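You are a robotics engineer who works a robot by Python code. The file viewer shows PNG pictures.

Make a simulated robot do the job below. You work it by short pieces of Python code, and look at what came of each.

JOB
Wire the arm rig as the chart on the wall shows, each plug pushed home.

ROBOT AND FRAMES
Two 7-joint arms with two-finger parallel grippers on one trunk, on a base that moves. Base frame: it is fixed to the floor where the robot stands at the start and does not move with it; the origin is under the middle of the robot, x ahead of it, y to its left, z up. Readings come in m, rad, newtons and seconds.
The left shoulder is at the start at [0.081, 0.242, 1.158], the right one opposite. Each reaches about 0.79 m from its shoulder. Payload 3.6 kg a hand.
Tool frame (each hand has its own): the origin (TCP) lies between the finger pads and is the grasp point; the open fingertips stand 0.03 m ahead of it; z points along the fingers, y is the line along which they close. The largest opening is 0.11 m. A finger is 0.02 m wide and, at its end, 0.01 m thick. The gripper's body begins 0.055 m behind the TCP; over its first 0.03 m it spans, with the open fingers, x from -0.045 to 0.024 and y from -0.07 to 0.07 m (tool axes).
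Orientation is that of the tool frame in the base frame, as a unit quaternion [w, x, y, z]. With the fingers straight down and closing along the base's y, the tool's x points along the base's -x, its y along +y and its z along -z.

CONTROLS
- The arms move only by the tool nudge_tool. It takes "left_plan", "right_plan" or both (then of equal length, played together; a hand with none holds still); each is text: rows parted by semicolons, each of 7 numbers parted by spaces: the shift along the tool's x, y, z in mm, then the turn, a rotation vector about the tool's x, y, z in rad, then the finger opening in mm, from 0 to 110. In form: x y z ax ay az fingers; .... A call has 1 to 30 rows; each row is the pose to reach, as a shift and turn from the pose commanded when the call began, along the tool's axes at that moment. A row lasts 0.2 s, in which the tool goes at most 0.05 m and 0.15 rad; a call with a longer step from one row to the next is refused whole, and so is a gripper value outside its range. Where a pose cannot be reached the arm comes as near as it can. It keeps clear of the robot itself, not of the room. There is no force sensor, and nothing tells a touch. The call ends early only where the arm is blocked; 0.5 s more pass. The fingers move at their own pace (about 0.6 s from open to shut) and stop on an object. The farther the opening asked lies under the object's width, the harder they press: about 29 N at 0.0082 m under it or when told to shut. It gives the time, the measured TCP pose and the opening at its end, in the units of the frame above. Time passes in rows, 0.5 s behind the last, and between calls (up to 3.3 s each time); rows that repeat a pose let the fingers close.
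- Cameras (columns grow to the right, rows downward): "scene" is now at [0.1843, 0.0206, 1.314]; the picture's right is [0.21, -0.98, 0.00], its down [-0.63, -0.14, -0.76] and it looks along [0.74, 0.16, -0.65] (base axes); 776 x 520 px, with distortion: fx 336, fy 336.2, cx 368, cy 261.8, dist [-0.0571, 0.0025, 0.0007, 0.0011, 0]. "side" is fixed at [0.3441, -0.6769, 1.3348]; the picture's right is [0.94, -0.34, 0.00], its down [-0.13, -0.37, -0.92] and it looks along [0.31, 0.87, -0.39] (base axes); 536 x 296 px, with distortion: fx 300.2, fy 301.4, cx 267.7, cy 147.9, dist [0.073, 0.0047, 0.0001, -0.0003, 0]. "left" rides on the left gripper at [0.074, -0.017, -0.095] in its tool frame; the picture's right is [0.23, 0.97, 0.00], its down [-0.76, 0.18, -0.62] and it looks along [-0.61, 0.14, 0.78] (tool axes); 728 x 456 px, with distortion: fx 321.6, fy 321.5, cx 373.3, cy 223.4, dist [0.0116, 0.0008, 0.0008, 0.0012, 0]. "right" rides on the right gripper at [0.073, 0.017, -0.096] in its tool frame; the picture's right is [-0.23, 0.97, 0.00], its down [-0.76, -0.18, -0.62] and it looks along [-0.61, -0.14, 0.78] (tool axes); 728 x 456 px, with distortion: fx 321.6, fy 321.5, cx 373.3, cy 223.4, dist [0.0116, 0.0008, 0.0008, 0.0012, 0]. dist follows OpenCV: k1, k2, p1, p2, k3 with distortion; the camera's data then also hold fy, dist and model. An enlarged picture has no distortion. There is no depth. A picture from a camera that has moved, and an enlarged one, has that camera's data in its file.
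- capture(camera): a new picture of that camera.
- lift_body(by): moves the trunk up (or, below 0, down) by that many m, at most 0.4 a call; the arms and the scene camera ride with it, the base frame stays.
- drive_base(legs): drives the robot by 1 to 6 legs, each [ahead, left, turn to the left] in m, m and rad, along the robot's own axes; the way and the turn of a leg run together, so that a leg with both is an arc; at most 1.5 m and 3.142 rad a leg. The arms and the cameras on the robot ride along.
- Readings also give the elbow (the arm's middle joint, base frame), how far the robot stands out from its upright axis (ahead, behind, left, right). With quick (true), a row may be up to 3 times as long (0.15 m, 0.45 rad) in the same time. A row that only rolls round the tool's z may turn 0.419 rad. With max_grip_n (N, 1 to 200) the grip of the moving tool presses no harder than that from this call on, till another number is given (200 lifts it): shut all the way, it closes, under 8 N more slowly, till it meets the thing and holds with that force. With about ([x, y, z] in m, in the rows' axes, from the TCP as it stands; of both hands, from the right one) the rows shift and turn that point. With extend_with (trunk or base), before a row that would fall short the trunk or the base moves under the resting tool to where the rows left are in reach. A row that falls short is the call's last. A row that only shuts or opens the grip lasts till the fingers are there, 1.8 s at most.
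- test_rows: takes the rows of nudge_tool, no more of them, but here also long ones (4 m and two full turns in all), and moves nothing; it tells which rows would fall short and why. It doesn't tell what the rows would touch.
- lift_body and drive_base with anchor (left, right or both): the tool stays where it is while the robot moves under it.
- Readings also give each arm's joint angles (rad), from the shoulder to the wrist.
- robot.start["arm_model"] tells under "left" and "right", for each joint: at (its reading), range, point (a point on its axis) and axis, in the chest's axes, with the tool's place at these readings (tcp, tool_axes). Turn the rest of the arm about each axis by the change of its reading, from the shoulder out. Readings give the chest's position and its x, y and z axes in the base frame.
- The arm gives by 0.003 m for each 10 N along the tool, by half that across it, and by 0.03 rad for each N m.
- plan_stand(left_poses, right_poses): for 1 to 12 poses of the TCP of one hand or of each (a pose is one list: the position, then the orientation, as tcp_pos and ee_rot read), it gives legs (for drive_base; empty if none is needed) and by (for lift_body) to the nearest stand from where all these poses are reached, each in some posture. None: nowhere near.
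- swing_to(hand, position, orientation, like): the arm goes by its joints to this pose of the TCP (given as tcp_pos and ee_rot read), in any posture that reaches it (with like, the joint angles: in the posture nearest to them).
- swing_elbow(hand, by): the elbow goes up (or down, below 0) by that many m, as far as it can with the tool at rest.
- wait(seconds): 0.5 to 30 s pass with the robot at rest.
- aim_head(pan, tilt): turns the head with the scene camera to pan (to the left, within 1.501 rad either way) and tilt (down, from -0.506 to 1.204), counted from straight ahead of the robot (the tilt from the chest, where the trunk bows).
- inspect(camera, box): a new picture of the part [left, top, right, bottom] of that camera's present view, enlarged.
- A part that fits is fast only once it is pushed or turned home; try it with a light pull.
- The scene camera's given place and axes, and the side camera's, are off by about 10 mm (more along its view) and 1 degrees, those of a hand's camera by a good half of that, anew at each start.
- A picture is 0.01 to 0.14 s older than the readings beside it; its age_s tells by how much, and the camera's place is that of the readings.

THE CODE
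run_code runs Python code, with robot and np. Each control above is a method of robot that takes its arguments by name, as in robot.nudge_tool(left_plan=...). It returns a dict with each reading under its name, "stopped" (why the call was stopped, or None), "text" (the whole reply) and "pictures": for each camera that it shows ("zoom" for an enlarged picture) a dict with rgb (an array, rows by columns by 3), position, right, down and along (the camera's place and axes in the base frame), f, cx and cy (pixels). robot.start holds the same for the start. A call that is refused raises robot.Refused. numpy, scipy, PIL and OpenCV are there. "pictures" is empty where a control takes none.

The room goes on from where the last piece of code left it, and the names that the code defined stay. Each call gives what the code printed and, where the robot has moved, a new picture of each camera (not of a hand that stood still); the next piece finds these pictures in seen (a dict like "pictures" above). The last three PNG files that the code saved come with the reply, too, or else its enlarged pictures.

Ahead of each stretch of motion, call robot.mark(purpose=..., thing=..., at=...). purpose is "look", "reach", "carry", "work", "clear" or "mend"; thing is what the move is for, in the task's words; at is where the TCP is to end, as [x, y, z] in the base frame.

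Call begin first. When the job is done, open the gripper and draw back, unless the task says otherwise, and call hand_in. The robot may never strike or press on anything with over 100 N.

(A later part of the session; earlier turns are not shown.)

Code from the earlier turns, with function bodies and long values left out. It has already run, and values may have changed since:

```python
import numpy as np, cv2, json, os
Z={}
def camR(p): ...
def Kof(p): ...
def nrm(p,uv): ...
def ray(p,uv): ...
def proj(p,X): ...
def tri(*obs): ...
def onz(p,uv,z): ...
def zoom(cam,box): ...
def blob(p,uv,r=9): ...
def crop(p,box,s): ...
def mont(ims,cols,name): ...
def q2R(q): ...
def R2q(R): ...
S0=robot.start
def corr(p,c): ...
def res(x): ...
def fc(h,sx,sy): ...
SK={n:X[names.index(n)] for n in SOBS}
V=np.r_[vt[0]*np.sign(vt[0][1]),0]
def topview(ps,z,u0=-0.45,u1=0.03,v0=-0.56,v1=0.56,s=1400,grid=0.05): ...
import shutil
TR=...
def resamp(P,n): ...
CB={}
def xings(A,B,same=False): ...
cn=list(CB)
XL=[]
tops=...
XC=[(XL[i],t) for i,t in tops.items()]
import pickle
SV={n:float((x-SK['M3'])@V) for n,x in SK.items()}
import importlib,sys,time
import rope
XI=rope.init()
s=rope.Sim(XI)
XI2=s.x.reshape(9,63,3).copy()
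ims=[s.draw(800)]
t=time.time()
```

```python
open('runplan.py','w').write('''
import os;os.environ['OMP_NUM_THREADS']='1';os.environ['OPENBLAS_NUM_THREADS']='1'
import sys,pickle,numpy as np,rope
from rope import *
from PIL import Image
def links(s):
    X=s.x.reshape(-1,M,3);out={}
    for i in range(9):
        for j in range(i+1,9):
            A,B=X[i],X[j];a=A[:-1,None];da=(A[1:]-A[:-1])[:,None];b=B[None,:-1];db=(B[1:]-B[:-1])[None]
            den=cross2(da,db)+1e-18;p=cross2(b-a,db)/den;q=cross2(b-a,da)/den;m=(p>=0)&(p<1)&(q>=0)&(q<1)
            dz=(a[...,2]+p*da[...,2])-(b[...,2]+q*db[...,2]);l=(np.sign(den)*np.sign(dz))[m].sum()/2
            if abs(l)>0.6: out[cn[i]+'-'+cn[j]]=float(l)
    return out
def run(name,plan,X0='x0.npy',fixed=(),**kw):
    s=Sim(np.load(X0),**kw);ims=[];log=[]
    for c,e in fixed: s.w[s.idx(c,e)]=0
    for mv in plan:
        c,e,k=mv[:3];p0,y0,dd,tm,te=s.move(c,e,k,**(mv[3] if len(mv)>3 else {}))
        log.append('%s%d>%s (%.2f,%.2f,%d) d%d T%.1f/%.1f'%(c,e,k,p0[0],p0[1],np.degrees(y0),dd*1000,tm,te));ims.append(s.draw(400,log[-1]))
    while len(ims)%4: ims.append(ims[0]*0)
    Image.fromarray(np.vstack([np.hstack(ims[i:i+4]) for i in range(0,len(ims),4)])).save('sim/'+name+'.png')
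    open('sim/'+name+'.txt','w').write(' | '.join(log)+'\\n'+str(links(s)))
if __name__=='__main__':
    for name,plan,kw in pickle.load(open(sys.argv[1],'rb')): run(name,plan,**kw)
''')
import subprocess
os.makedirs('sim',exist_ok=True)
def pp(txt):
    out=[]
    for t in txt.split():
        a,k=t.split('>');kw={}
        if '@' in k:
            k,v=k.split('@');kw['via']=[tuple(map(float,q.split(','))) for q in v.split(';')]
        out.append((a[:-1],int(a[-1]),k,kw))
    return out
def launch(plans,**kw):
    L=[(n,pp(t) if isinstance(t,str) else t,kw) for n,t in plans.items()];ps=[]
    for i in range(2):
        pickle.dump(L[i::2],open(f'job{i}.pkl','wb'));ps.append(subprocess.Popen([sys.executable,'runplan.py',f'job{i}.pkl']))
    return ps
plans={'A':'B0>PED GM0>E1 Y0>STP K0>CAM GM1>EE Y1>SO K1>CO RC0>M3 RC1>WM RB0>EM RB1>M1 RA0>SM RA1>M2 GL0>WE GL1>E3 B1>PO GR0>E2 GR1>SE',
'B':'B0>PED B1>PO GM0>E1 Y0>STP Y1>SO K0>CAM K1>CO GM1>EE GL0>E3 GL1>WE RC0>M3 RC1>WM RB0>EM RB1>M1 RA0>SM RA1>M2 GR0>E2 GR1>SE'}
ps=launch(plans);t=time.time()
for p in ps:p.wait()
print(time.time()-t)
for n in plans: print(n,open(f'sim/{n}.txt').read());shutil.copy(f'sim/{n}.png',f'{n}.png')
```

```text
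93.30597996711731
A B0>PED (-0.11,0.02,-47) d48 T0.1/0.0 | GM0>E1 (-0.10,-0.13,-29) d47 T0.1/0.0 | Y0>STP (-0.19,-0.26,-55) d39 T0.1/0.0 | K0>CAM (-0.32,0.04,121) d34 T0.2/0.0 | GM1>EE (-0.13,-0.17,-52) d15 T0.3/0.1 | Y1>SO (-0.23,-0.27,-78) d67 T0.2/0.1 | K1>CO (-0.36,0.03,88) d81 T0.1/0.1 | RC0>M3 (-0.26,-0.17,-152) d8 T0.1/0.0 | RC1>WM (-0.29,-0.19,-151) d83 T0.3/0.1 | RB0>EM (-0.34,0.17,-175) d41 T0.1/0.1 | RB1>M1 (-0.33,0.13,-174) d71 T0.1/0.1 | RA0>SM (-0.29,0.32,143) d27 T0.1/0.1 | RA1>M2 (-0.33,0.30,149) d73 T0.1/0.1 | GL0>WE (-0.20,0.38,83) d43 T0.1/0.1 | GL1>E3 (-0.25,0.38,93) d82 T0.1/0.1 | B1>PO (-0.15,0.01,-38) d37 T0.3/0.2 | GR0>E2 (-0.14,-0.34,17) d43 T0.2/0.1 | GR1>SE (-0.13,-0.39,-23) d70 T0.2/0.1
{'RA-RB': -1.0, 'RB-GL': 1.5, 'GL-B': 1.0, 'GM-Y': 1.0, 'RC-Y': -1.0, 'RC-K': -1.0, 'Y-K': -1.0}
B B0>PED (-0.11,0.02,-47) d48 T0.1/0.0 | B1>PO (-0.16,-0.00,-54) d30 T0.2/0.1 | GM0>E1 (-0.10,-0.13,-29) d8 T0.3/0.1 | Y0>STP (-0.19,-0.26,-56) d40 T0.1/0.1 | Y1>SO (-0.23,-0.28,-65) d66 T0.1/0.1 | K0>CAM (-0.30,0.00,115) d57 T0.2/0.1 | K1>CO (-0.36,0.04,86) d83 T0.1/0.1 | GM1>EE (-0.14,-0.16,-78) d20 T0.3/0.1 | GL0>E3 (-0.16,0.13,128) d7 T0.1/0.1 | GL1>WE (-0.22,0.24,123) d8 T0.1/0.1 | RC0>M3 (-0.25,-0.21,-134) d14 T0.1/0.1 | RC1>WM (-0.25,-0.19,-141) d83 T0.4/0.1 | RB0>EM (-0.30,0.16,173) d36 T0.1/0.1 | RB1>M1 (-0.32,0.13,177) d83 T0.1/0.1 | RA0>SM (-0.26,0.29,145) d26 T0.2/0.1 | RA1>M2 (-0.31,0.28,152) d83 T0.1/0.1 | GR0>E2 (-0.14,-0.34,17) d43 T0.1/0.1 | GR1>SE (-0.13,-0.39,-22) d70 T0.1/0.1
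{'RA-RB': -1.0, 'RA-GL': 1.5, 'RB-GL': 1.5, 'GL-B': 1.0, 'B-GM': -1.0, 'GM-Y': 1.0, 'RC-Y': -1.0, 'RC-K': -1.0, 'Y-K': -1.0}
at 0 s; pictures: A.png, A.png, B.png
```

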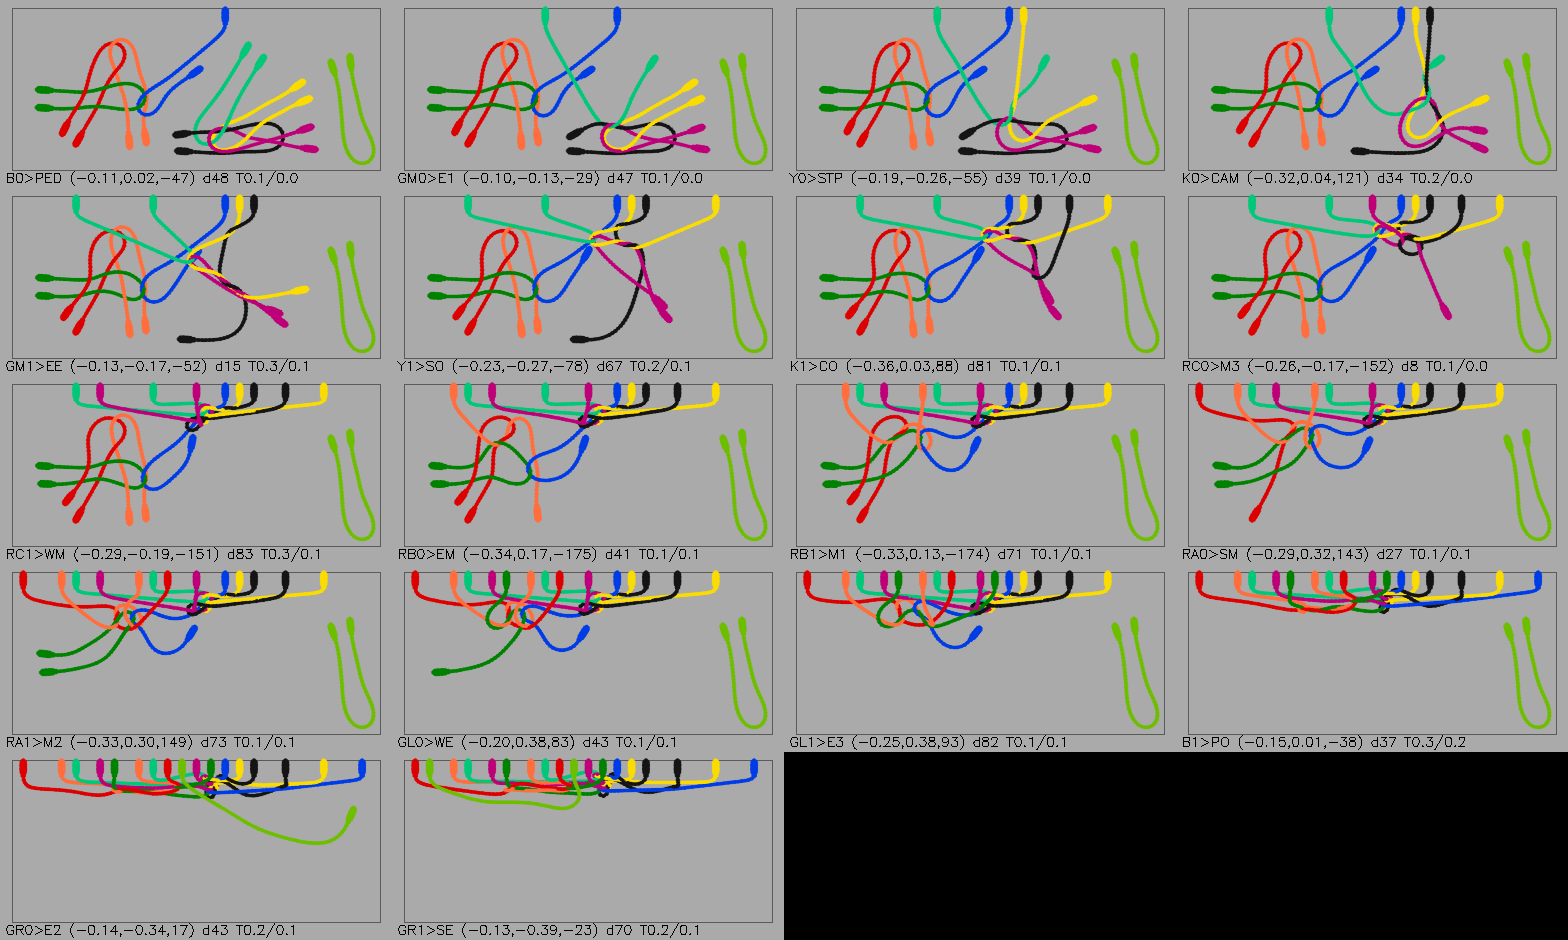

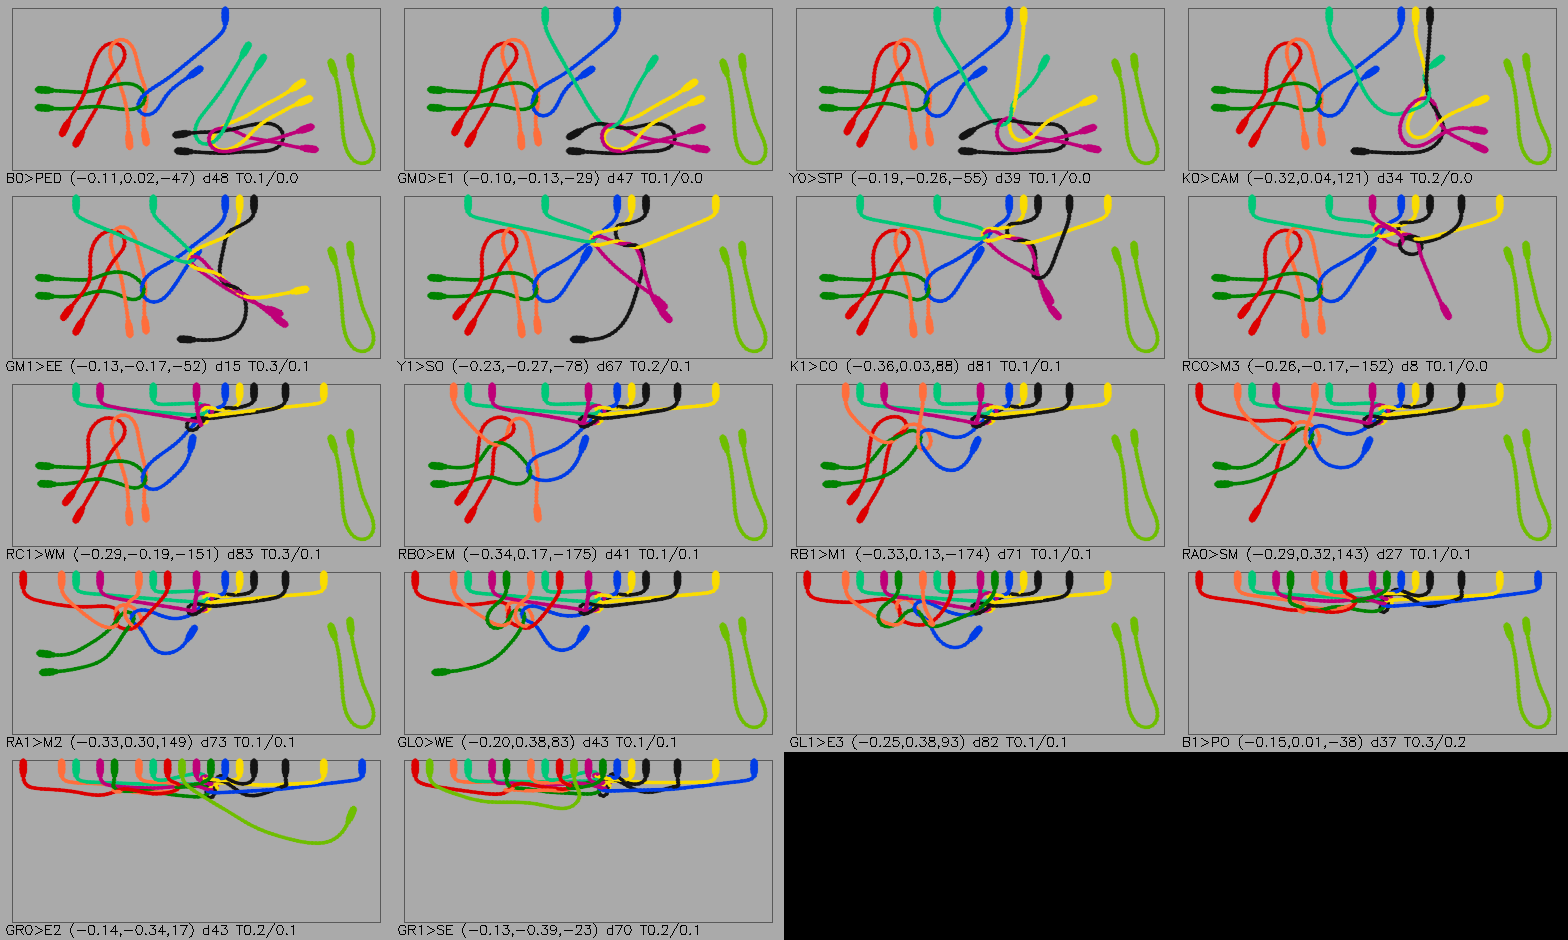

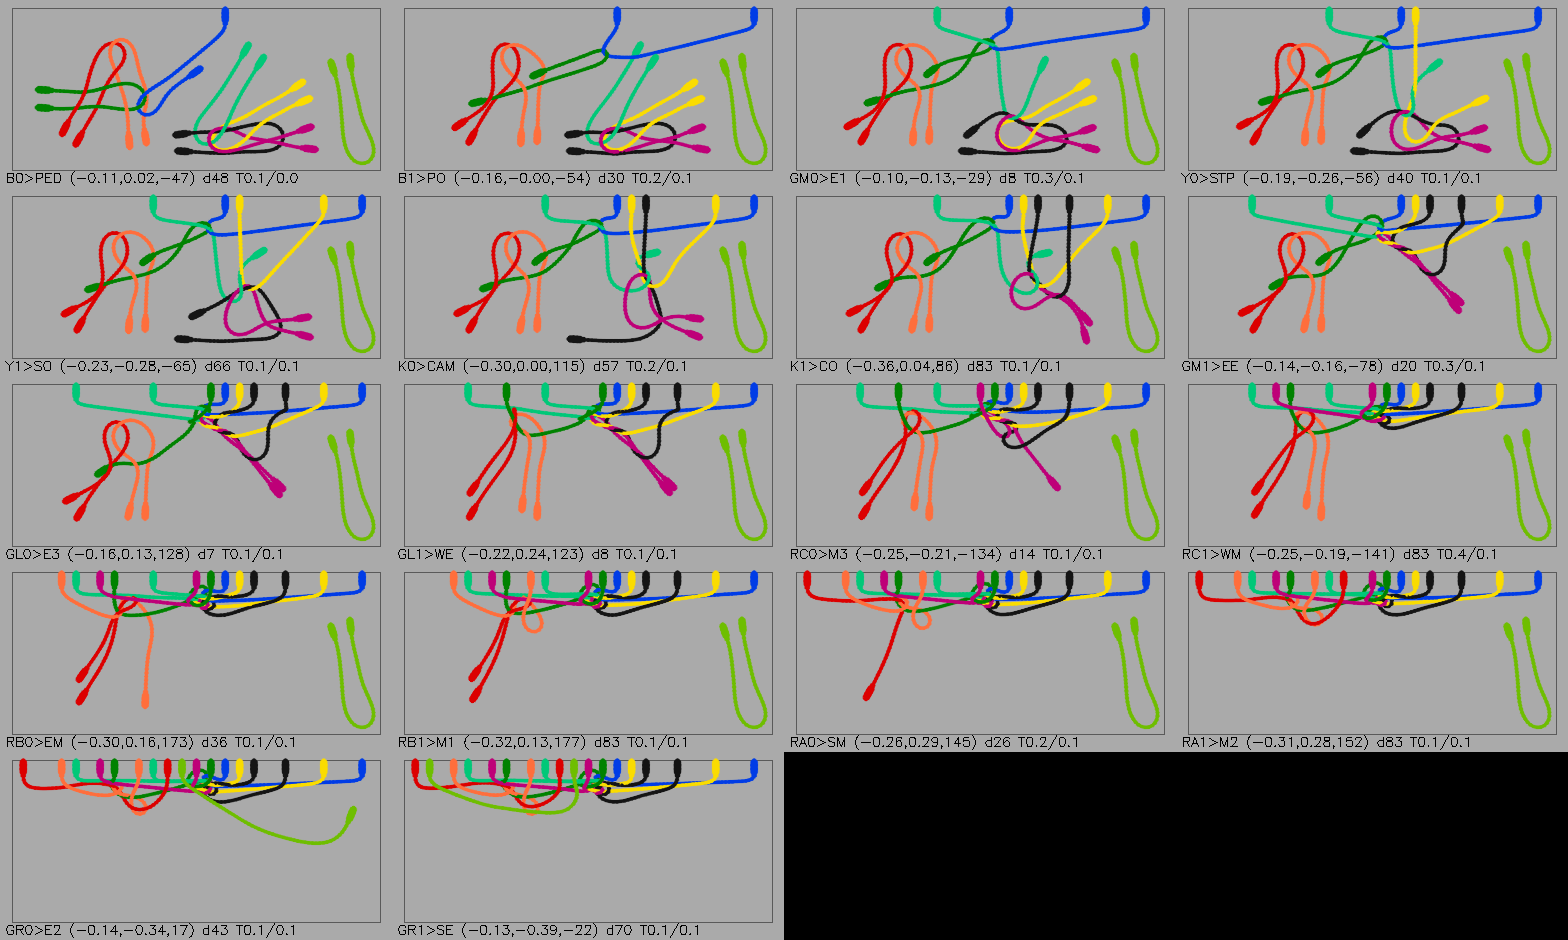

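```python
open('search.py','w').write('''
import os;os.environ['OMP_NUM_THREADS']='1';os.environ['OPENBLAS_NUM_THREADS']='1'
import sys,pickle,copy,time,random,numpy as np,rope
from rope import *
which=sys.argv[1];T=float(sys.argv[2]);X=np.load('x0.npy')
sub={'R':['GM','RC','Y','K'],'L':['RA','RB','GL','B']}[which]
X=X[[cn.index(c) for c in sub]];cn[:]=sub
SO={'GM':('E1','EE'),'RC':('M3','WM'),'Y':('STP','SO'),'K':('CAM','CO'),'GL':('E3','WE'),'B':('PED','PO')}
def links(s):
    X=s.x.reshape(-1,M,3);out={}
    for i in range(s.n):
        for j in range(i+1,s.n):
            A,B=X[i],X[j];a=A[:-1,None];da=(A[1:]-A[:-1])[:,None];b=B[None,:-1];db=(B[1:]-B[:-1])[None]
            den=cross2(da,db)+1e-18;p=cross2(b-a,db)/den;q=cross2(b-a,da)/den;m=(p>=0)&(p<1)&(q>=0)&(q<1)
            dz=(a[...,2]+p*da[...,2])-(b[...,2]+q*db[...,2]);l=(np.sign(den)*np.sign(dz))[m].sum()/2
            if abs(l)>0.6: out[cn[i]+'-'+cn[j]]=float(l)
    return out
cache={():(Sim(X),0,[])}
def ev(plan,bound):
    for n in range(1,len(plan)+1):
        key=tuple(plan[:n])
        if key not in cache:
            s,c,log=cache[key[:-1]];s=copy.deepcopy(s);cb,e,k=key[-1]
            x=s.x;ob=((s.w>0)&(x[:,2]>0.03)&(x[:,0]>-0.075)&(np.abs(x[:,1]-SV[k])<0.022)).sum()
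            p0,y0,dd,tm,te=s.move(cb,e,k)
            c+=max(0,0.025-dd)/0.025*3+min(ob,6)*0.3+max(0,tm-0.2)*3+(p0[0]>-0.09)*2+(p0[0]<-0.385)*2+(abs(y0)>2.1 and p0[0]>-0.2)*1
            cache[key]=(s,c,log+['%s%d>%s(d%d,o%d,T%.1f)'%(cb,e,k,dd*1000,ob,tm)])
        if cache[key][1]>bound: return 99,''
    s,c,log=cache[tuple(plan)];l=links(s)
    c+=sum((2.5 if k in('GM-K','GM-Y','RA-B','RB-B') else 1)*int(abs(v)) for k,v in l.items())+s.T.max()*3
    return c,' '.join(log)+' '+str(l)
def build(g):
    order,fl,sw=g;S=dict(SO);S['RA'],S['RB']=(('M2','SM'),('M1','EM'))[::1 if sw else -1]
    return [(sub[i//2],i%2,S[sub[i//2]][(i%2)^fl[i//2]]) for i in order]
pop=[];seen=set();t0=time.time()
while time.time()-t0<T:
    if len(pop)<25 or random.random()<0.1:
        g=(random.sample(range(8),8),[random.randrange(2) for _ in range(4)],random.randrange(2))
    else:
        o,f,sw=pop[int(random.random()**2*10)][2];o=list(o);f=list(f)
        for _ in range(random.choice([1,1,2])):
            r=random.random()
            if r<0.65: x=o.pop(random.randrange(8));o.insert(random.randrange(8),x)
            elif r<0.93: f[random.randrange(4)]^=1
            else: sw^=1
        g=(o,f,sw)
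    p=build(g)
    if tuple(p) in seen: continue
    seen.add(tuple(p));c,txt=ev(p,pop[9][0] if len(pop)>25 else 50);pop.append((c,txt,g));pop.sort(key=lambda a:a[0])
    open('sim/best'+which+'.txt','w').write('%d plans\\n'%len(pop)+'\\n'.join('%.2f %s'%(a[0],a[1]) for a in pop[:10]))
''')
bg=[subprocess.Popen([sys.executable,'search.py',w,'1800']) for w in 'RL']
AM=S0['arm_model']
def fk(h,q,full=False):
    m=AM[h];R=np.eye(3);t=np.zeros(3);ax=[];pt=[]
    for i in range(7):
        a=np.array(m['axis'][i]);a=a/np.linalg.norm(a);p=np.array(m['point'][i])
        ax.append(R@a);pt.append(R@p+t)
        Ri=cv2.Rodrigues(a*(q[i]-m['at'][i]))[0];t=R@(p-Ri@p)+t;R=R@Ri
    P=R@np.array(m['tcp'])+t;Rt=R@np.array(m['tool_axes']).T
    return (P,Rt,np.array(ax),np.array(pt)) if full else (P,Rt)
CA=np.array(S0['chest axes']).T
for h in('left','right'):
    P,Rt,ax,pt=fk(h,S0[h+'_joint angles'],True);print(S0['chest position']+CA@P,S0[h+'_tcp_pos'],(CA@Rt).round(3),S0['chest position']+CA@pt[3])
print(np.array(S0['chest axes']))
```

```text
[0.4788 0.32   1.178 ] [0.4801, 0.3221, 1.1764] [[-1.     0.001  0.002]
 [ 0.001  1.     0.   ]
 [-0.002  0.    -1.   ]] [0.2563 0.4767 1.2682]
[ 0.4032 -0.0887  1.2237] [0.4031, -0.0868, 1.2226] [[-1.     0.001  0.001]
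 [ 0.001  1.     0.001]
 [-0.001  0.001 -1.   ]] [ 0.3017 -0.353   1.3528]
[[ 0.9851  0.     -0.1718]
 [ 0.      1.     -0.0001]
 [ 0.1718  0.0001  0.9851]]
at 0 s; pictures: none, as the robot has not moved
```

```python
def toolR(psi,th):
    f=np.array([np.cos(psi),np.sin(psi),0]);l=np.array([-np.sin(psi),np.cos(psi),0]);z=np.array([0,0,1.])
    return np.array([-np.cos(th)*f-np.sin(th)*z,l,np.sin(th)*f-np.cos(th)*z]).T
def ik(h,P,R,q0,n=60,pull=0.0):
    lim=np.array(AM[h]['range']);q=np.array(q0,float)
    for it in range(n):
        p,r,ax,pt=fk(h,q,True);e=np.r_[P-p,0.3*cv2.Rodrigues(R@r.T)[0].ravel()]
        if np.linalg.norm(e)<2e-4 and (pull==0 or it>3): break
        J=np.vstack([np.cross(ax,p-pt).T,0.3*ax.T]);W=np.ones(7)
        for k in range(2):
            Jw=J*W;Ji=Jw.T@np.linalg.inv(Jw@Jw.T+1e-4*np.eye(6));dq=Ji@e
            if pull:
                g=-pull*((q-lim.mean(1))/(np.diff(lim).ravel()/2))**5;dq+=(np.eye(7)-Ji@Jw)@(g*W)
            bad=((q+dq<lim[:,0]+.02)|(q+dq>lim[:,1]-.02))&(W>0)
            if not bad.any():break
            W[bad]=0
        dq*=min(1,0.4/(np.abs(dq).max()+1e-9));q=np.clip(q+dq,lim[:,0]+.02,lim[:,1]-.02)
    return q,np.linalg.norm(e)
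TH=np.radians(22)
print(AM['left']['range'])
def reach(h,ur,vr,dz,u,v,z,psi,q0=None):
    ch=np.array([ur+0.0666,vr,1.161+dz]);P=CA.T@(np.array([u,v,z])-ch);R=CA.T@toolR(psi,TH)
    return ik(h,P,R,q0 if q0 is not None else S0[h+'_joint angles'])
for ur in(-0.78,-0.72,-0.66):
  for dz in(-0.08,0,0.08):
    row=[]
    for v in np.arange(0.65,-0.3,-0.08):
        q,e=reach('left',ur,0,dz,-0.025,v,0.935,0);row.append('%.2f'%q[3] if e<1e-3 else ' -- ')
    print(ur,dz,' '.join(row))
print(np.arange(0.65,-0.3,-0.08))
```

```text
[[-1.15192, 2.96706], [-0.40143, 2.56563], [-2.56563, 2.56563], [0.03491, 2.51327], [-2.86234, 2.86234], [-2.86234, 2.86234], [-3.00197, 3.00197]]
-0.78 -0.08  --   --   --   --   --  0.42 0.19  --   --   --   --   -- 
-0.78 0  --   --   --   --   --  0.39  --   --   --   --   --   -- 
-0.78 0.08  --   --   --   --   --   --   --   --   --   --   --   -- 
-0.72 -0.08  --   --  0.55 0.91 1.07 1.12 1.09 0.95 0.66  --   --   -- 
-0.72 0  --   --  0.53 0.90 1.06 1.12 1.08 0.94 0.65  --   --   -- 
-0.72 0.08  --   --   --  0.77 0.95 1.01 0.98 0.83 0.41  --   --   -- 
-0.66 -0.08  --  0.73 1.12 1.33 1.45 1.50 1.47 1.36 1.17 0.84  --   -- 
-0.66 0  --  0.72 1.11 1.33 1.45 1.49 1.46 1.36 1.17 0.83  --   -- 
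-0.66 0.08  --  0.54 1.01 1.24 1.37 1.41 1.38 1.27 1.07 0.69  --   -- 
[ 0.65  0.57  0.49  0.41  0.33  0.25  0.17  0.09  0.01 -0.07 -0.15 -0.23]
at 0 s; pictures: none, as the robot has not moved
```

```python
rng=np.random.default_rng(0)
def sols(h,P,R,n=60):
    lim=np.array(AM[h]['range']);out=[]
    for i in range(n):
        q0=np.r_[np.array(S0[h+'_joint angles'][:4])+rng.normal(0,0.5,4),rng.uniform(-2.8,2.8,3)];q0=np.clip(q0,lim[:,0],lim[:,1])
        q,e=ik(h,P,R,q0,40)
        if e<1e-3: out.append(q)
    return np.array(out)
def chestpose(ur,vr,dz,u,v,z,psi,th=TH):
    ch=np.array([ur+0.0666,vr,1.161+dz]);return CA.T@(np.array([u,v,z])-ch),CA.T@toolR(psi,th)
for h,v in(('left',0.43),('left',0.2),('left',-0.05),('right',-0.41),('right',-0.2),('right',0.05)):
    Q=sols(h,*chestpose(-0.66,0,0,-0.025,v,0.935,0),40)
    for sg in(1,-1):
        q=Q[Q[:,5]*sg>0]
        if len(q):
            el=np.array([(CA@fk(h,a,True)[3][3])[2] for a in q]);o=np.argsort(el)
            for i in (o[0],o[len(o)//2],o[-1]): print(h,v,sg,q[i].round(2),'elbow dz %.2f'%el[i])
print(open('sim/bestR.txt').read()[:600])
```

```text
left 0.43 1 [1.1  0.06 0.58 1.28 2.11 2.22 1.77] elbow dz -0.17
left 0.43 1 [ 1.17  0.86 -0.74  1.28 -2.64  1.72  2.83] elbow dz -0.10
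left 0.43 1 [ 1.27  0.92 -0.94  1.28 -2.49  1.61  2.92] elbow dz -0.08
left 0.43 -1 [ 1.07  0.12  0.48  1.28  0.66 -2.24  0.29] elbow dz -0.18
left 0.43 -1 [ 1.41  0.96 -1.18  1.28  1.68 -1.49  0.72] elbow dz -0.06
left 0.43 -1 [ 2.02  0.91 -2.21  1.28  2.01 -1.01  0.6 ] elbow dz 0.04
left 0.2 1 [ 0.93 -0.1  -0.02  1.48  2.16  2.37  2.28] elbow dz -0.21
left 0.2 1 [ 2.    0.54 -2.13  1.48 -1.94  1.1  -2.44] elbow dz 0.05
left 0.2 1 [ 2.19  0.37 -2.5   1.48 -1.57  0.8  -2.37] elbow dz 0.11
left 0.2 -1 [ 0.95 -0.27  0.19  1.48  0.51 -2.3   0.68] elbow dz -0.20
left 0.2 -1 [ 1.91  0.58 -1.98  1.48  1.74 -1.22  1.32] elbow dz 0.03
left 0.2 -1 [ 2.15  0.42 -2.41  1.48  1.93 -0.88  1.23] elbow dz 0.09
left -0.05 1 [ 1.79 -0.12 -1.86  0.94 -2.11  1.4  -2.41] elbow dz 0.00
left -0.05 1 [ 1.89 -0.16 -2.08  0.94 -1.83  1.25 -2.35] elbow dz 0.03
left -0.05 1 [ 2.05 -0.28 -2.45  0.94 -1.31  1.01 -2.35] elbow dz 0.06
left -0.05 -1 [ 1.22 -0.32 -0.62  0.94  0.83 -2.02  1.35] elbow dz -0.13
left -0.05 -1 [ 1.84 -0.14 -1.96  0.94  1.91 -1.32  1.51] elbow dz 0.02
left -0.05 -1 [ 2.03 -0.27 -2.41  0.94  2.32 -1.03  1.35] elbow dz 0.06
right -0.41 1 [ 1.09  0.77 -0.57  1.33 -2.83  1.84  2.77] elbow dz -0.13
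right -0.41 1 [ 1.18  0.85 -0.78  1.33 -2.65  1.72  2.89] elbow dz -0.10
right -0.41 1 [ 1.22  0.87 -0.85  1.33 -2.59  1.68  2.92] elbow dz -0.10
right -0.41 -1 [ 1.13 -0.04  0.65  1.33  0.41 -2.2   0.14] elbow dz -0.17
right -0.41 -1 [ 1.9   0.94 -1.98  1.33  1.88 -1.13  0.72] elbow dz 0.02
right -0.41 -1 [ 2.11  0.85 -2.36  1.33  2.04 -0.92  0.63] elbow dz 0.06
right -0.2 1 [ 0.94 -0.1  -0.02  1.48  2.17  2.37  2.28] elbow dz -0.21
right -0.2 1 [ 1.98  0.55 -2.09  1.48 -1.97  1.13 -2.45] elbow dz 0.05
right -0.2 1 [ 2.18  0.39 -2.47  1.48 -1.6   0.82 -2.37] elbow dz 0.10
right -0.2 -1 [ 1.    0.2  -0.39  1.48  1.18 -2.29  1.21] elbow dz -0.19
right -0.2 -1 [ 1.84  0.6  -1.88  1.48  1.71 -1.29  1.34] elbow dz 0.02
right -0.2 -1 [ 2.22  0.35 -2.54  1.48  2.02 -0.76  1.16] elbow dz 0.11
right 0.05 1 [ 1.83 -0.13 -1.93  0.93 -2.01  1.35 -2.39] elbow dz 0.01
right 0.05 1 [ 1.98 -0.22 -2.27  0.93 -1.56  1.12 -2.34] elbow dz 0.05
right 0.05 1 [ 2.06 -0.3  -2.48  0.93 -1.26  0.99 -2.36] elbow dz 0.07
right 0.05 -1 [ 1.57 -0.1  -1.41  0.93  1.51 -1.69  1.55] elbow dz -0.05
right 0.05 -1 [ 1.92 -0.18 -2.14  0.93  2.06 -1.2   1.46] elbow dz 0.04
right 0.05 -1 [ 2.03 -0.26 -2.39  0.93  2.31 -1.04  1.35] elbow dz 0.06
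2 plans
11.29 GM0>E1(d47,o0,T0.1) GM1>EE(d83,o0,T0.3) K0>CAM(d8,o0,T0.3) Y1>STP(d32,o5,T0.1) K1>CO(d81,o0,T0.1) RC0>M3(d7,o0,T0.1) Y0>SO(d83,o0,T0.1) RC1>WM(d82,o2,T0.2) {'GM-K': -1.0, 'RC-Y': -1.0, 'RC-K': -1.0}
16.64 RC1>WM(d45,o0,T0.3) GM1>EE(d47,o0,T0.3) Y1>STP(d30,o0,T0.1) K1>CAM(d56,o0,T0.0) K0>CO(d32,o0,T0.2) Y0>SO(d82,o0,T0.1) RC0>M3(d8,o0,T0.1) GM0>E1(d9,o0,T0.2) {'GM-RC': -2.5, 'GM-K': -2.0, 'RC-Y': -2.0, 'RC-K': -2.0, 'Y-K': -1.0}
at 0 s; pictures: none, as the robot has not moved
```

```python
print([p.poll() for p in bg]); time.sleep(240)
for w in 'RL':print(open(f'sim/best{w}.txt').read()[:900])
```

```text
[None, None]
12 plans
8.61 K1>CAM(d37,o0,T0.2) Y0>STP(d39,o0,T0.1) Y1>SO(d58,o0,T0.2) GM1>E1(d40,o0,T0.2) RC0>WM(d22,o0,T0.3) RC1>M3(d83,o0,T0.2) K0>CO(d18,o0,T0.1) GM0>EE(d7,o0,T0.3) {'GM-K': -1.0, 'RC-Y': -1.0, 'RC-K': -1.0}
9.37 GM0>E1(d47,o0,T0.1) K0>CO(d35,o0,T0.2) GM1>EE(d30,o0,T0.4) RC0>M3(d57,o0,T0.2) Y1>STP(d27,o0,T0.1) K1>CAM(d75,o0,T0.1) RC1>WM(d4,o5,T0.2) Y0>SO(d82,o0,T0.2) {'GM-K': -1.0, 'RC-Y': -1.0, 'RC-K': -1.0}
9.76 Y1>STP(d38,o0,T0.1) RC0>M3(d41,o0,T0.1) RC1>WM(d57,o0,T0.2) K0>CO(d9,o0,T0.2) GM1>EE(d22,o0,T0.2) GM0>E1(d17,o0,T0.1) Y0>SO(d83,o0,T0.2) K1>CAM(d82,o0,T0.1) {'GM-RC': -1.5, 'GM-K': -1.0, 'RC-Y': -1.0, 'RC-K': -1.0, 'Y-K': -1.0}
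10.79 K1>CO(d37,o0,T0.1) RC0>WM(d20,o0,T0.3) K0>CAM(d18,o0,T0.3) GM1>EE(d8,o0,T0.3) GM0>E1(d8,o0,T0.4) RC1>M3(d7,o0,T0.1) Y0>SO(d30,o0,T0.1) Y1>STP(d74,o0,T0.1) {'RC-Y': -1.0, 'Y-K': -1.0}
11.29 GM0>E1(d47,o0,T0.1) GM1>EE(d83,o0,T0.3) K0>CAM(d8,o0,
13 plans
1.97 RB0>M1(d38,o0,T0.1) RA0>M2(d37,o0,T0.0) GL0>WE(d44,o0,T0.0) GL1>E3(d82,o0,T0.1) RA1>SM(d70,o0,T0.1) B1>PED(d35,o0,T0.1) B0>PO(d9,o0,T0.1) RB1>EM(d83,o0,T0.1) {}
3.49 RA0>SM(d39,o0,T0.1) B1>PO(d48,o0,T0.2) GL1>E3(d70,o0,T0.1) GL0>WE(d23,o0,T0.1) RB1>EM(d34,o0,T0.1) RA1>M2(d83,o0,T0.1) B0>PED(d7,o0,T0.1) RB0>M1(d64,o0,T0.1) {'RB-GL': 1.5}
5.68 RA1>M2(d41,o0,T0.1) B1>PED(d47,o0,T0.1) RB0>EM(d36,o0,T0.1) RA0>SM(d47,o0,T0.1) GL0>WE(d52,o0,T0.1) RB1>M1(d83,o0,T0.1) GL1>E3(d36,o0,T0.1) B0>PO(d16,o0,T0.6) {'RA-RB': -1.0, 'RB-GL': 1.5, 'GL-B': 1.0}
6.87 RA1>M1(d41,o0,T0.1) RA0>EM(d51,o0,T0.0) GL1>WE(d32,o0,T0.0) B0>PED(d49,o0,T0.1) B1>PO(d37,o0,T0.2) GL0>E3(d8,o3,T0.2) RB1>M2(d61,o0,T0.1) RB0>SM(d59,o0,T0.4) {'RA-RB': -1.0, 'RB-GL': 1.5, 'GL-B': 1.0}
6.88 B0>PO(d48,o0,T0.3) RA0>M1(d36,o0,T0.1) GL0>WE(d36,o0,T0.0) GL1>E3(d17,o0,T0.1) RA1>EM(d83,o0,T0.0) RB1>M2(d62,o0,T0.1) B1>PED(d3,
at 0 s; pictures: none, as the robot has not moved
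```

```python
time.sleep(840)
for w in 'RL':print(open(f'sim/best{w}.txt').read()[:1300])
```

```text
54 plans
5.69 K0>CAM(d21,o0,T0.2) RC0>WM(d39,o0,T0.2) Y1>STP(d37,o0,T0.1) GM1>EE(d26,o0,T0.2) Y0>SO(d83,o0,T0.1) K1>CO(d82,o0,T0.1) RC1>M3(d44,o0,T0.1) GM0>E1(d8,o0,T0.2) {'RC-Y': -1.0, 'RC-K': -2.0}
6.58 GM0>E1(d47,o0,T0.1) RC1>M3(d44,o0,T0.1) K0>CO(d36,o0,T0.1) RC0>WM(d34,o0,T0.3) GM1>EE(d50,o0,T0.2) Y0>STP(d33,o0,T0.1) K1>CAM(d80,o0,T0.0) Y1>SO(d82,o0,T0.2) {'GM-RC': -1.5, 'RC-Y': -1.0, 'RC-K': -2.0, 'Y-K': -2.0}
6.63 K0>CAM(d21,o0,T0.2) RC0>M3(d39,o0,T0.1) Y1>STP(d38,o0,T0.1) GM1>EE(d8,o0,T0.2) Y0>SO(d80,o0,T0.1) K1>CO(d83,o0,T0.1) RC1>WM(d80,o0,T0.2) GM0>E1(d16,o0,T0.1) {'RC-Y': -1.0, 'RC-K': -2.0}
7.32 K0>CAM(d21,o0,T0.2) Y1>STP(d38,o0,T0.1) GM1>EE(d11,o0,T0.2) Y0>SO(d82,o0,T0.1) RC0>WM(d17,o0,T0.3) K1>CO(d82,o0,T0.1) GM0>E1(d33,o0,T0.2) RC1>M3(d43,o0,T0.1) {'GM-RC': -1.5, 'RC-Y': -1.0, 'RC-K': -2.0}
7.90 K0>CAM(d21,o0,T0.2) GM0>E1(d14,o0,T0.1) RC0>WM(d37,o0,T0.2) Y1>STP(d37,o0,T0.1) GM1>EE(d20,o0,T0.2) Y0>SO(d82,o0,T0.2) K1>CO(d82,o0,T0.1) RC1>M3(d33,o0,T0.1) {'GM-Y': -1.0, 'RC-Y': -1.0, 'RC-K': -2.0}
8.12 K0>CAM(d21,o0,T0.2) Y0>SO(d39,o0,T0.1) RC0>WM(d38,o0,T0.2) Y1>STP(d67,o0,T0.1) GM1>E1(d8,o0,T0.1) K1>CO(d82,o0,T0.1) RC1>M3(d23,o0,T0.1) GM0>EE(d5,o0,T0.2) {'RC-Y': -1.0, 'RC-K': -2.0}
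8.46 GM0>E1(d47,o0,T0.1) Y1>SO(d38,o0,T0.1) RC1>M3(d43,o0,T0.2) K0>CO(d38,o0,T0.1) RC0
59 plans
1.48 B0>PED(d48,o0,T0.1) RB0>EM(d40,o0,T0.1) RA0>M2(d36,o0,T0.1) GL1>E3(d43,o1,T0.0) RB1>M1(d71,o0,T0.1) GL0>WE(d82,o0,T0.1) B1>PO(d27,o0,T0.1) RA1>SM(d83,o0,T0.1) {'GL-B': 1.0}
1.54 RB0>SM(d38,o0,T0.1) RA0>M1(d35,o0,T0.1) B1>PO(d49,o0,T0.4) GL1>E3(d47,o0,T0.0) GL0>WE(d71,o0,T0.1) RA1>EM(d82,o0,T0.0) B0>PED(d31,o0,T0.1) RB1>M2(d83,o0,T0.0) {'RA-RB': -1.0}
1.54 RB0>SM(d38,o0,T0.1) RA0>M1(d35,o0,T0.1) B1>PO(d49,o0,T0.4) GL0>WE(d49,o0,T0.1) GL1>E3(d45,o0,T0.0) RA1>EM(d82,o0,T0.0) B0>PED(d50,o0,T0.1) RB1>M2(d83,o0,T0.0) {'RA-RB': -1.0}
1.97 RB0>M1(d38,o0,T0.1) RA0>M2(d37,o0,T0.0) GL0>WE(d44,o0,T0.0) GL1>E3(d82,o0,T0.1) RA1>SM(d70,o0,T0.1) B1>PED(d35,o0,T0.1) B0>PO(d9,o0,T0.1) RB1>EM(d83,o0,T0.1) {}
2.01 RB0>M1(d38,o0,T0.1) RA0>M2(d37,o0,T0.0) RA1>SM(d68,o0,T0.1) GL0>WE(d18,o0,T0.1) GL1>E3(d83,o0,T0.2) B1>PO(d45,o0,T0.4) B0>PED(d20,o0,T0.1) RB1>EM(d83,o0,T0.1) {}
2.09 RB0>EM(d38,o0,T0.1) RA0>M2(d37,o0,T0.1) GL0>WE(d42,o0,T0.1) GL1>E3(d82,o0,T0.1) RA1>SM(d67,o0,T0.1) B1>PED(d40,o0,T0.1) B0>PO(d8,o0,T0.1) RB1>M1(d83,o0,T0.0) {}
2.15 RB0>M1(d38,o0,T0.1) RA0>M2(d37,o0,T0.0) GL0>WE(d44,o0,T0.0) GL1>E3(d82,o0,T0.1) RA1>SM(d70,o0,T0.1) B1>PO(d35,o0,T0.1) B0>PED(d8,o0,T0.0) RB1>EM(d83,o0,T0.1) {}
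2.17 RB0>M1(d38,o0,T0.1) RA0>M2(d37,o0,T0.0) GL0>WE(d44,o0,T0.0) GL1>E3(d82,o0,T0.1) B1>
at 0 s; pictures: none, as the robot has not moved
```

```python
for p in bg:p.kill()
for w in 'RL':print(open(f'sim/best{w}.txt').read()[:700])
plans={'C':'RB0>EM RA0>M2 GM0>E1 RC0>WM K0>CAM GM1>EE B0>PED GL1>E3 GL0>WE RB1>M1 RA1>SM Y1>STP RC1>M3 K1>CO Y0>SO B1>PO GR0>E2 GR1>SE',
'D':'B0>PED RB0>EM RA0>M2 GL1>E3 GL0>WE RB1>M1 RA1>SM GM0>E1 RC0>WM K0>CAM GM1>EE B1>PO Y1>STP RC1>M3 K1>CO Y0>SO GR0>E2 GR1>SE',
'E':'B1>PED RB0>M1 RA0>M2 GL0>WE GL1>E3 RA1>SM RB1>EM GM0>E1 RC0>WM K0>CO GM1>EE B0>PO Y1>STP RC1>M3 K1>CAM Y0>SO GR0>E2 GR1>SE',
'F':'GM0>E1 RC0>WM K0>CO GM1>EE B0>PED RB0>EM RA0>M2 GL0>WE B1>PO GL1>E3 RB1>M1 RA1>SM Y1>STP RC1>M3 K1>CAM Y0>SO GR0>E2 GR1>SE'}
ps=launch(plans);t=time.time()
for p in ps:p.wait()
print(time.time()-t)
for n in plans: print(n,open(f'sim/{n}.txt').read())
for n in 'CDF':shutil.copy(f'sim/{n}.png',f'{n}.png')
```

```text
61 plans
4.55 K0>CAM(d21,o0,T0.2) RC0>WM(d39,o0,T0.2) Y1>STP(d37,o0,T0.1) GM1>EE(d26,o0,T0.2) Y0>SO(d83,o0,T0.1) RC1>M3(d27,o0,T0.1) K1>CO(d78,o0,T0.0) GM0>E1(d10,o0,T0.2) {'RC-Y': -1.0, 'RC-K': -1.0}
4.77 K0>CAM(d21,o0,T0.2) RC0>WM(d39,o0,T0.2) Y1>STP(d37,o0,T0.1) GM1>EE(d26,o0,T0.2) Y0>SO(d83,o0,T0.1) RC1>M3(d27,o0,T0.1) GM0>E1(d8,o0,T0.2) K1>CO(d82,o0,T0.1) {'RC-Y': -1.0, 'RC-K': -1.0}
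5.65 K0>CAM(d21,o0,T0.2) RC0>WM(d39,o0,T0.2) Y1>STP(d37,o0,T0.1) GM1>E1(d26,o0,T0.1) Y0>SO(d83,o0,T0.1) K1>CO(d82,o0,T0.1) RC1>M3(d38,o0,T0.1) GM0>EE(d8,o0,T0.2) {'RC-Y': -1.0, 'RC-K': -2.0}
5.69 K0>CAM(d21,o0,T0.2) RC0>WM(d39,o0,T0.2) Y1>STP(d37,o0,T0.1) GM1>EE(d26,o0,T0.2) Y0>SO(d83,o0,T0.1) K1>CO(d82,o0,
66 plans
1.45 B0>PED(d48,o0,T0.1) RB0>EM(d40,o0,T0.1) RA0>M2(d36,o0,T0.1) GL1>E3(d43,o1,T0.0) RB1>M1(d71,o0,T0.1) B1>PO(d27,o0,T0.1) GL0>WE(d83,o0,T0.1) RA1>SM(d83,o0,T0.1) {'GL-B': 1.0}
1.48 B0>PED(d48,o0,T0.1) RB0>EM(d40,o0,T0.1) RA0>M2(d36,o0,T0.1) GL1>E3(d43,o1,T0.0) RB1>M1(d71,o0,T0.1) GL0>WE(d82,o0,T0.1) B1>PO(d27,o0,T0.1) RA1>SM(d83,o0,T0.1) {'GL-B': 1.0}
1.54 RB0>SM(d38,o0,T0.1) RA0>M1(d35,o0,T0.1) B1>PO(d49,o0,T0.4) GL1>E3(d47,o0,T0.0) GL0>WE(d71,o0,T0.1) RA1>EM(d82,o0,T0.0) B0>PED(d31,o0,T0.1) RB1>M2(d83,o0,T0.0) {'RA-RB': -1.0}
1.54 RB0>SM(d38,o0,T0.1) RA0>M1(d35,o0,T0.1) B1>PO(d49,o0,T0.4) GL0>WE(d49,o0,T0.1) GL1>E3(d45,o0,T0.0) RA1>EM(d82,o0,T0.0) B0>PED(d50,o0,T0.1) RB1>M2(d83,
185.50964641571045
C RB0>EM (-0.34,0.17,-172) d38 T0.1/0.0 | RA0>M2 (-0.30,0.33,151) d37 T0.1/0.0 | GM0>E1 (-0.10,-0.13,-29) d47 T0.1/0.0 | RC0>WM (-0.30,-0.28,-70) d36 T0.2/0.1 | K0>CAM (-0.32,0.04,137) d30 T0.1/0.0 | GM1>EE (-0.13,-0.16,5) d9 T0.1/0.0 | B0>PED (-0.11,0.02,-51) d30 T0.1/0.1 | GL1>E3 (-0.25,0.38,94) d43 T0.1/0.0 | GL0>WE (-0.20,0.35,111) d82 T0.1/0.0 | RB1>M1 (-0.33,0.13,-170) d47 T0.1/0.0 | RA1>SM (-0.31,0.29,153) d83 T0.2/0.1 | Y1>STP (-0.23,-0.28,-74) d38 T0.1/0.0 | RC1>M3 (-0.30,-0.18,-131) d7 T0.1/0.0 | K1>CO (-0.36,0.04,86) d83 T0.0/0.0 | Y0>SO (-0.19,-0.26,-56) d65 T0.1/0.0 | B1>PO (-0.16,0.00,-59) d7 T0.3/0.1 | GR0>E2 (-0.14,-0.34,17) d43 T0.1/0.0 | GR1>SE (-0.13,-0.39,-22) d60 T0.1/0.0
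{'GL-B': 1.0, 'B-RC': 1.0, 'RC-Y': -1.0}
D B0>PED (-0.11,0.02,-47) d48 T0.1/0.0 | RB0>EM (-0.34,0.17,-175) d40 T0.1/0.0 | RA0>M2 (-0.30,0.33,150) d36 T0.1/0.0 | GL1>E3 (-0.25,0.38,86) d43 T0.0/0.0 | GL0>WE (-0.21,0.38,99) d82 T0.1/0.0 | RB1>M1 (-0.33,0.13,-175) d73 T0.1/0.0 | RA1>SM (-0.32,0.29,151) d83 T0.2/0.1 | GM0>E1 (-0.10,-0.13,-29) d47 T0.1/0.0 | RC0>WM (-0.30,-0.27,-72) d31 T0.2/0.1 | K0>CAM (-0.32,0.04,140) d29 T0.1/0.1 | GM1>EE (-0.13,-0.16,14) d4 T0.1/0.0 | B1>PO (-0.16,0.00,-50) d34 T0.2/0.1 | Y1>STP (-0.23,-0.27,-88) d35 T0.1/0.0 | RC1>M3 (-0.27,-0.17,-98) d5 T0.1/0.0 | K1>CO (-0.36,0.04,86) d83 T0.0/0.0 | Y0>SO (-0.19,-0.26,-56) d57 T0.1/0.0 | GR0>E2 (-0.14,-0.34,17) d43 T0.1/0.0 | GR1>SE (-0.13,-0.39,-23) d56 T0.1/0.0
{'GL-B': 1.0, 'B-K': -1.0, 'RC-Y': -1.0}
E B1>PED (-0.15,-0.00,-53) d47 T0.1/0.0 | RB0>M1 (-0.34,0.17,-175) d37 T0.1/0.0 | RA0>M2 (-0.30,0.33,150) d36 T0.0/0.0 | GL0>WE (-0.20,0.38,86) d44 T0.0/0.0 | GL1>E3 (-0.25,0.38,88) d81 T0.0/0.0 | RA1>SM (-0.32,0.29,151) d83 T0.1/0.0 | RB1>EM (-0.32,0.13,167) d71 T0.1/0.0 | GM0>E1 (-0.10,-0.13,-29) d47 T0.1/0.0 | RC0>WM (-0.30,-0.27,-72) d31 T0.2/0.1 | K0>CO (-0.32,0.04,136) d29 T0.1/0.0 | GM1>EE (-0.14,-0.15,56) d28 T0.2/0.1 | B0>PO (-0.12,0.03,-65) d9 T0.2/0.0 | Y1>STP (-0.23,-0.26,-80) d32 T0.1/0.0 | RC1>M3 (-0.29,-0.17,-110) d33 T0.1/0.0 | K1>CAM (-0.34,0.00,147) d70 T0.1/0.1 | Y0>SO (-0.19,-0.26,-57) d70 T0.1/0.1 | GR0>E2 (-0.14,-0.34,17) d39 T0.1/0.0 | GR1>SE (-0.13,-0.39,-21) d45 T0.1/0.0
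{'B-K': 1.0, 'GM-K': -1.0, 'RC-Y': -1.0}
F GM0>E1 (-0.10,-0.13,-29) d47 T0.1/0.0 | RC0>WM (-0.30,-0.28,-71) d40 T0.2/0.1 | K0>CO (-0.32,0.04,136) d30 T0.2/0.1 | GM1>EE (-0.14,-0.15,62) d29 T0.2/0.1 | B0>PED (-0.11,0.02,-53) d23 T0.1/0.1 | RB0>EM (-0.34,0.17,-175) d41 T0.1/0.0 | RA0>M2 (-0.30,0.33,144) d32 T0.1/0.1 | GL0>WE (-0.21,0.37,106) d39 T0.1/0.1 | B1>PO (-0.16,0.01,-49) d8 T0.3/0.1 | GL1>E3 (-0.19,0.20,114) d8 T0.2/0.1 | RB1>M1 (-0.32,0.13,179) d83 T0.1/0.1 | RA1>SM (-0.33,0.29,150) d82 T0.1/0.1 | Y1>STP (-0.24,-0.23,-78) d21 T0.1/0.0 | RC1>M3 (-0.28,-0.12,-79) d19 T0.1/0.0 | K1>CAM (-0.32,-0.01,158) d50 T0.1/0.0 | Y0>SO (-0.19,-0.26,-58) d83 T0.1/0.0 | GR0>E2 (-0.14,-0.34,17) d43 T0.1/0.0 | GR1>SE (-0.13,-0.39,-22) d64 T0.1/0.0
{'GL-B': 1.0, 'GM-K': -1.0, 'RC-Y': -1.0}
at 0 s; pictures: C.png, D.png, F.png
```

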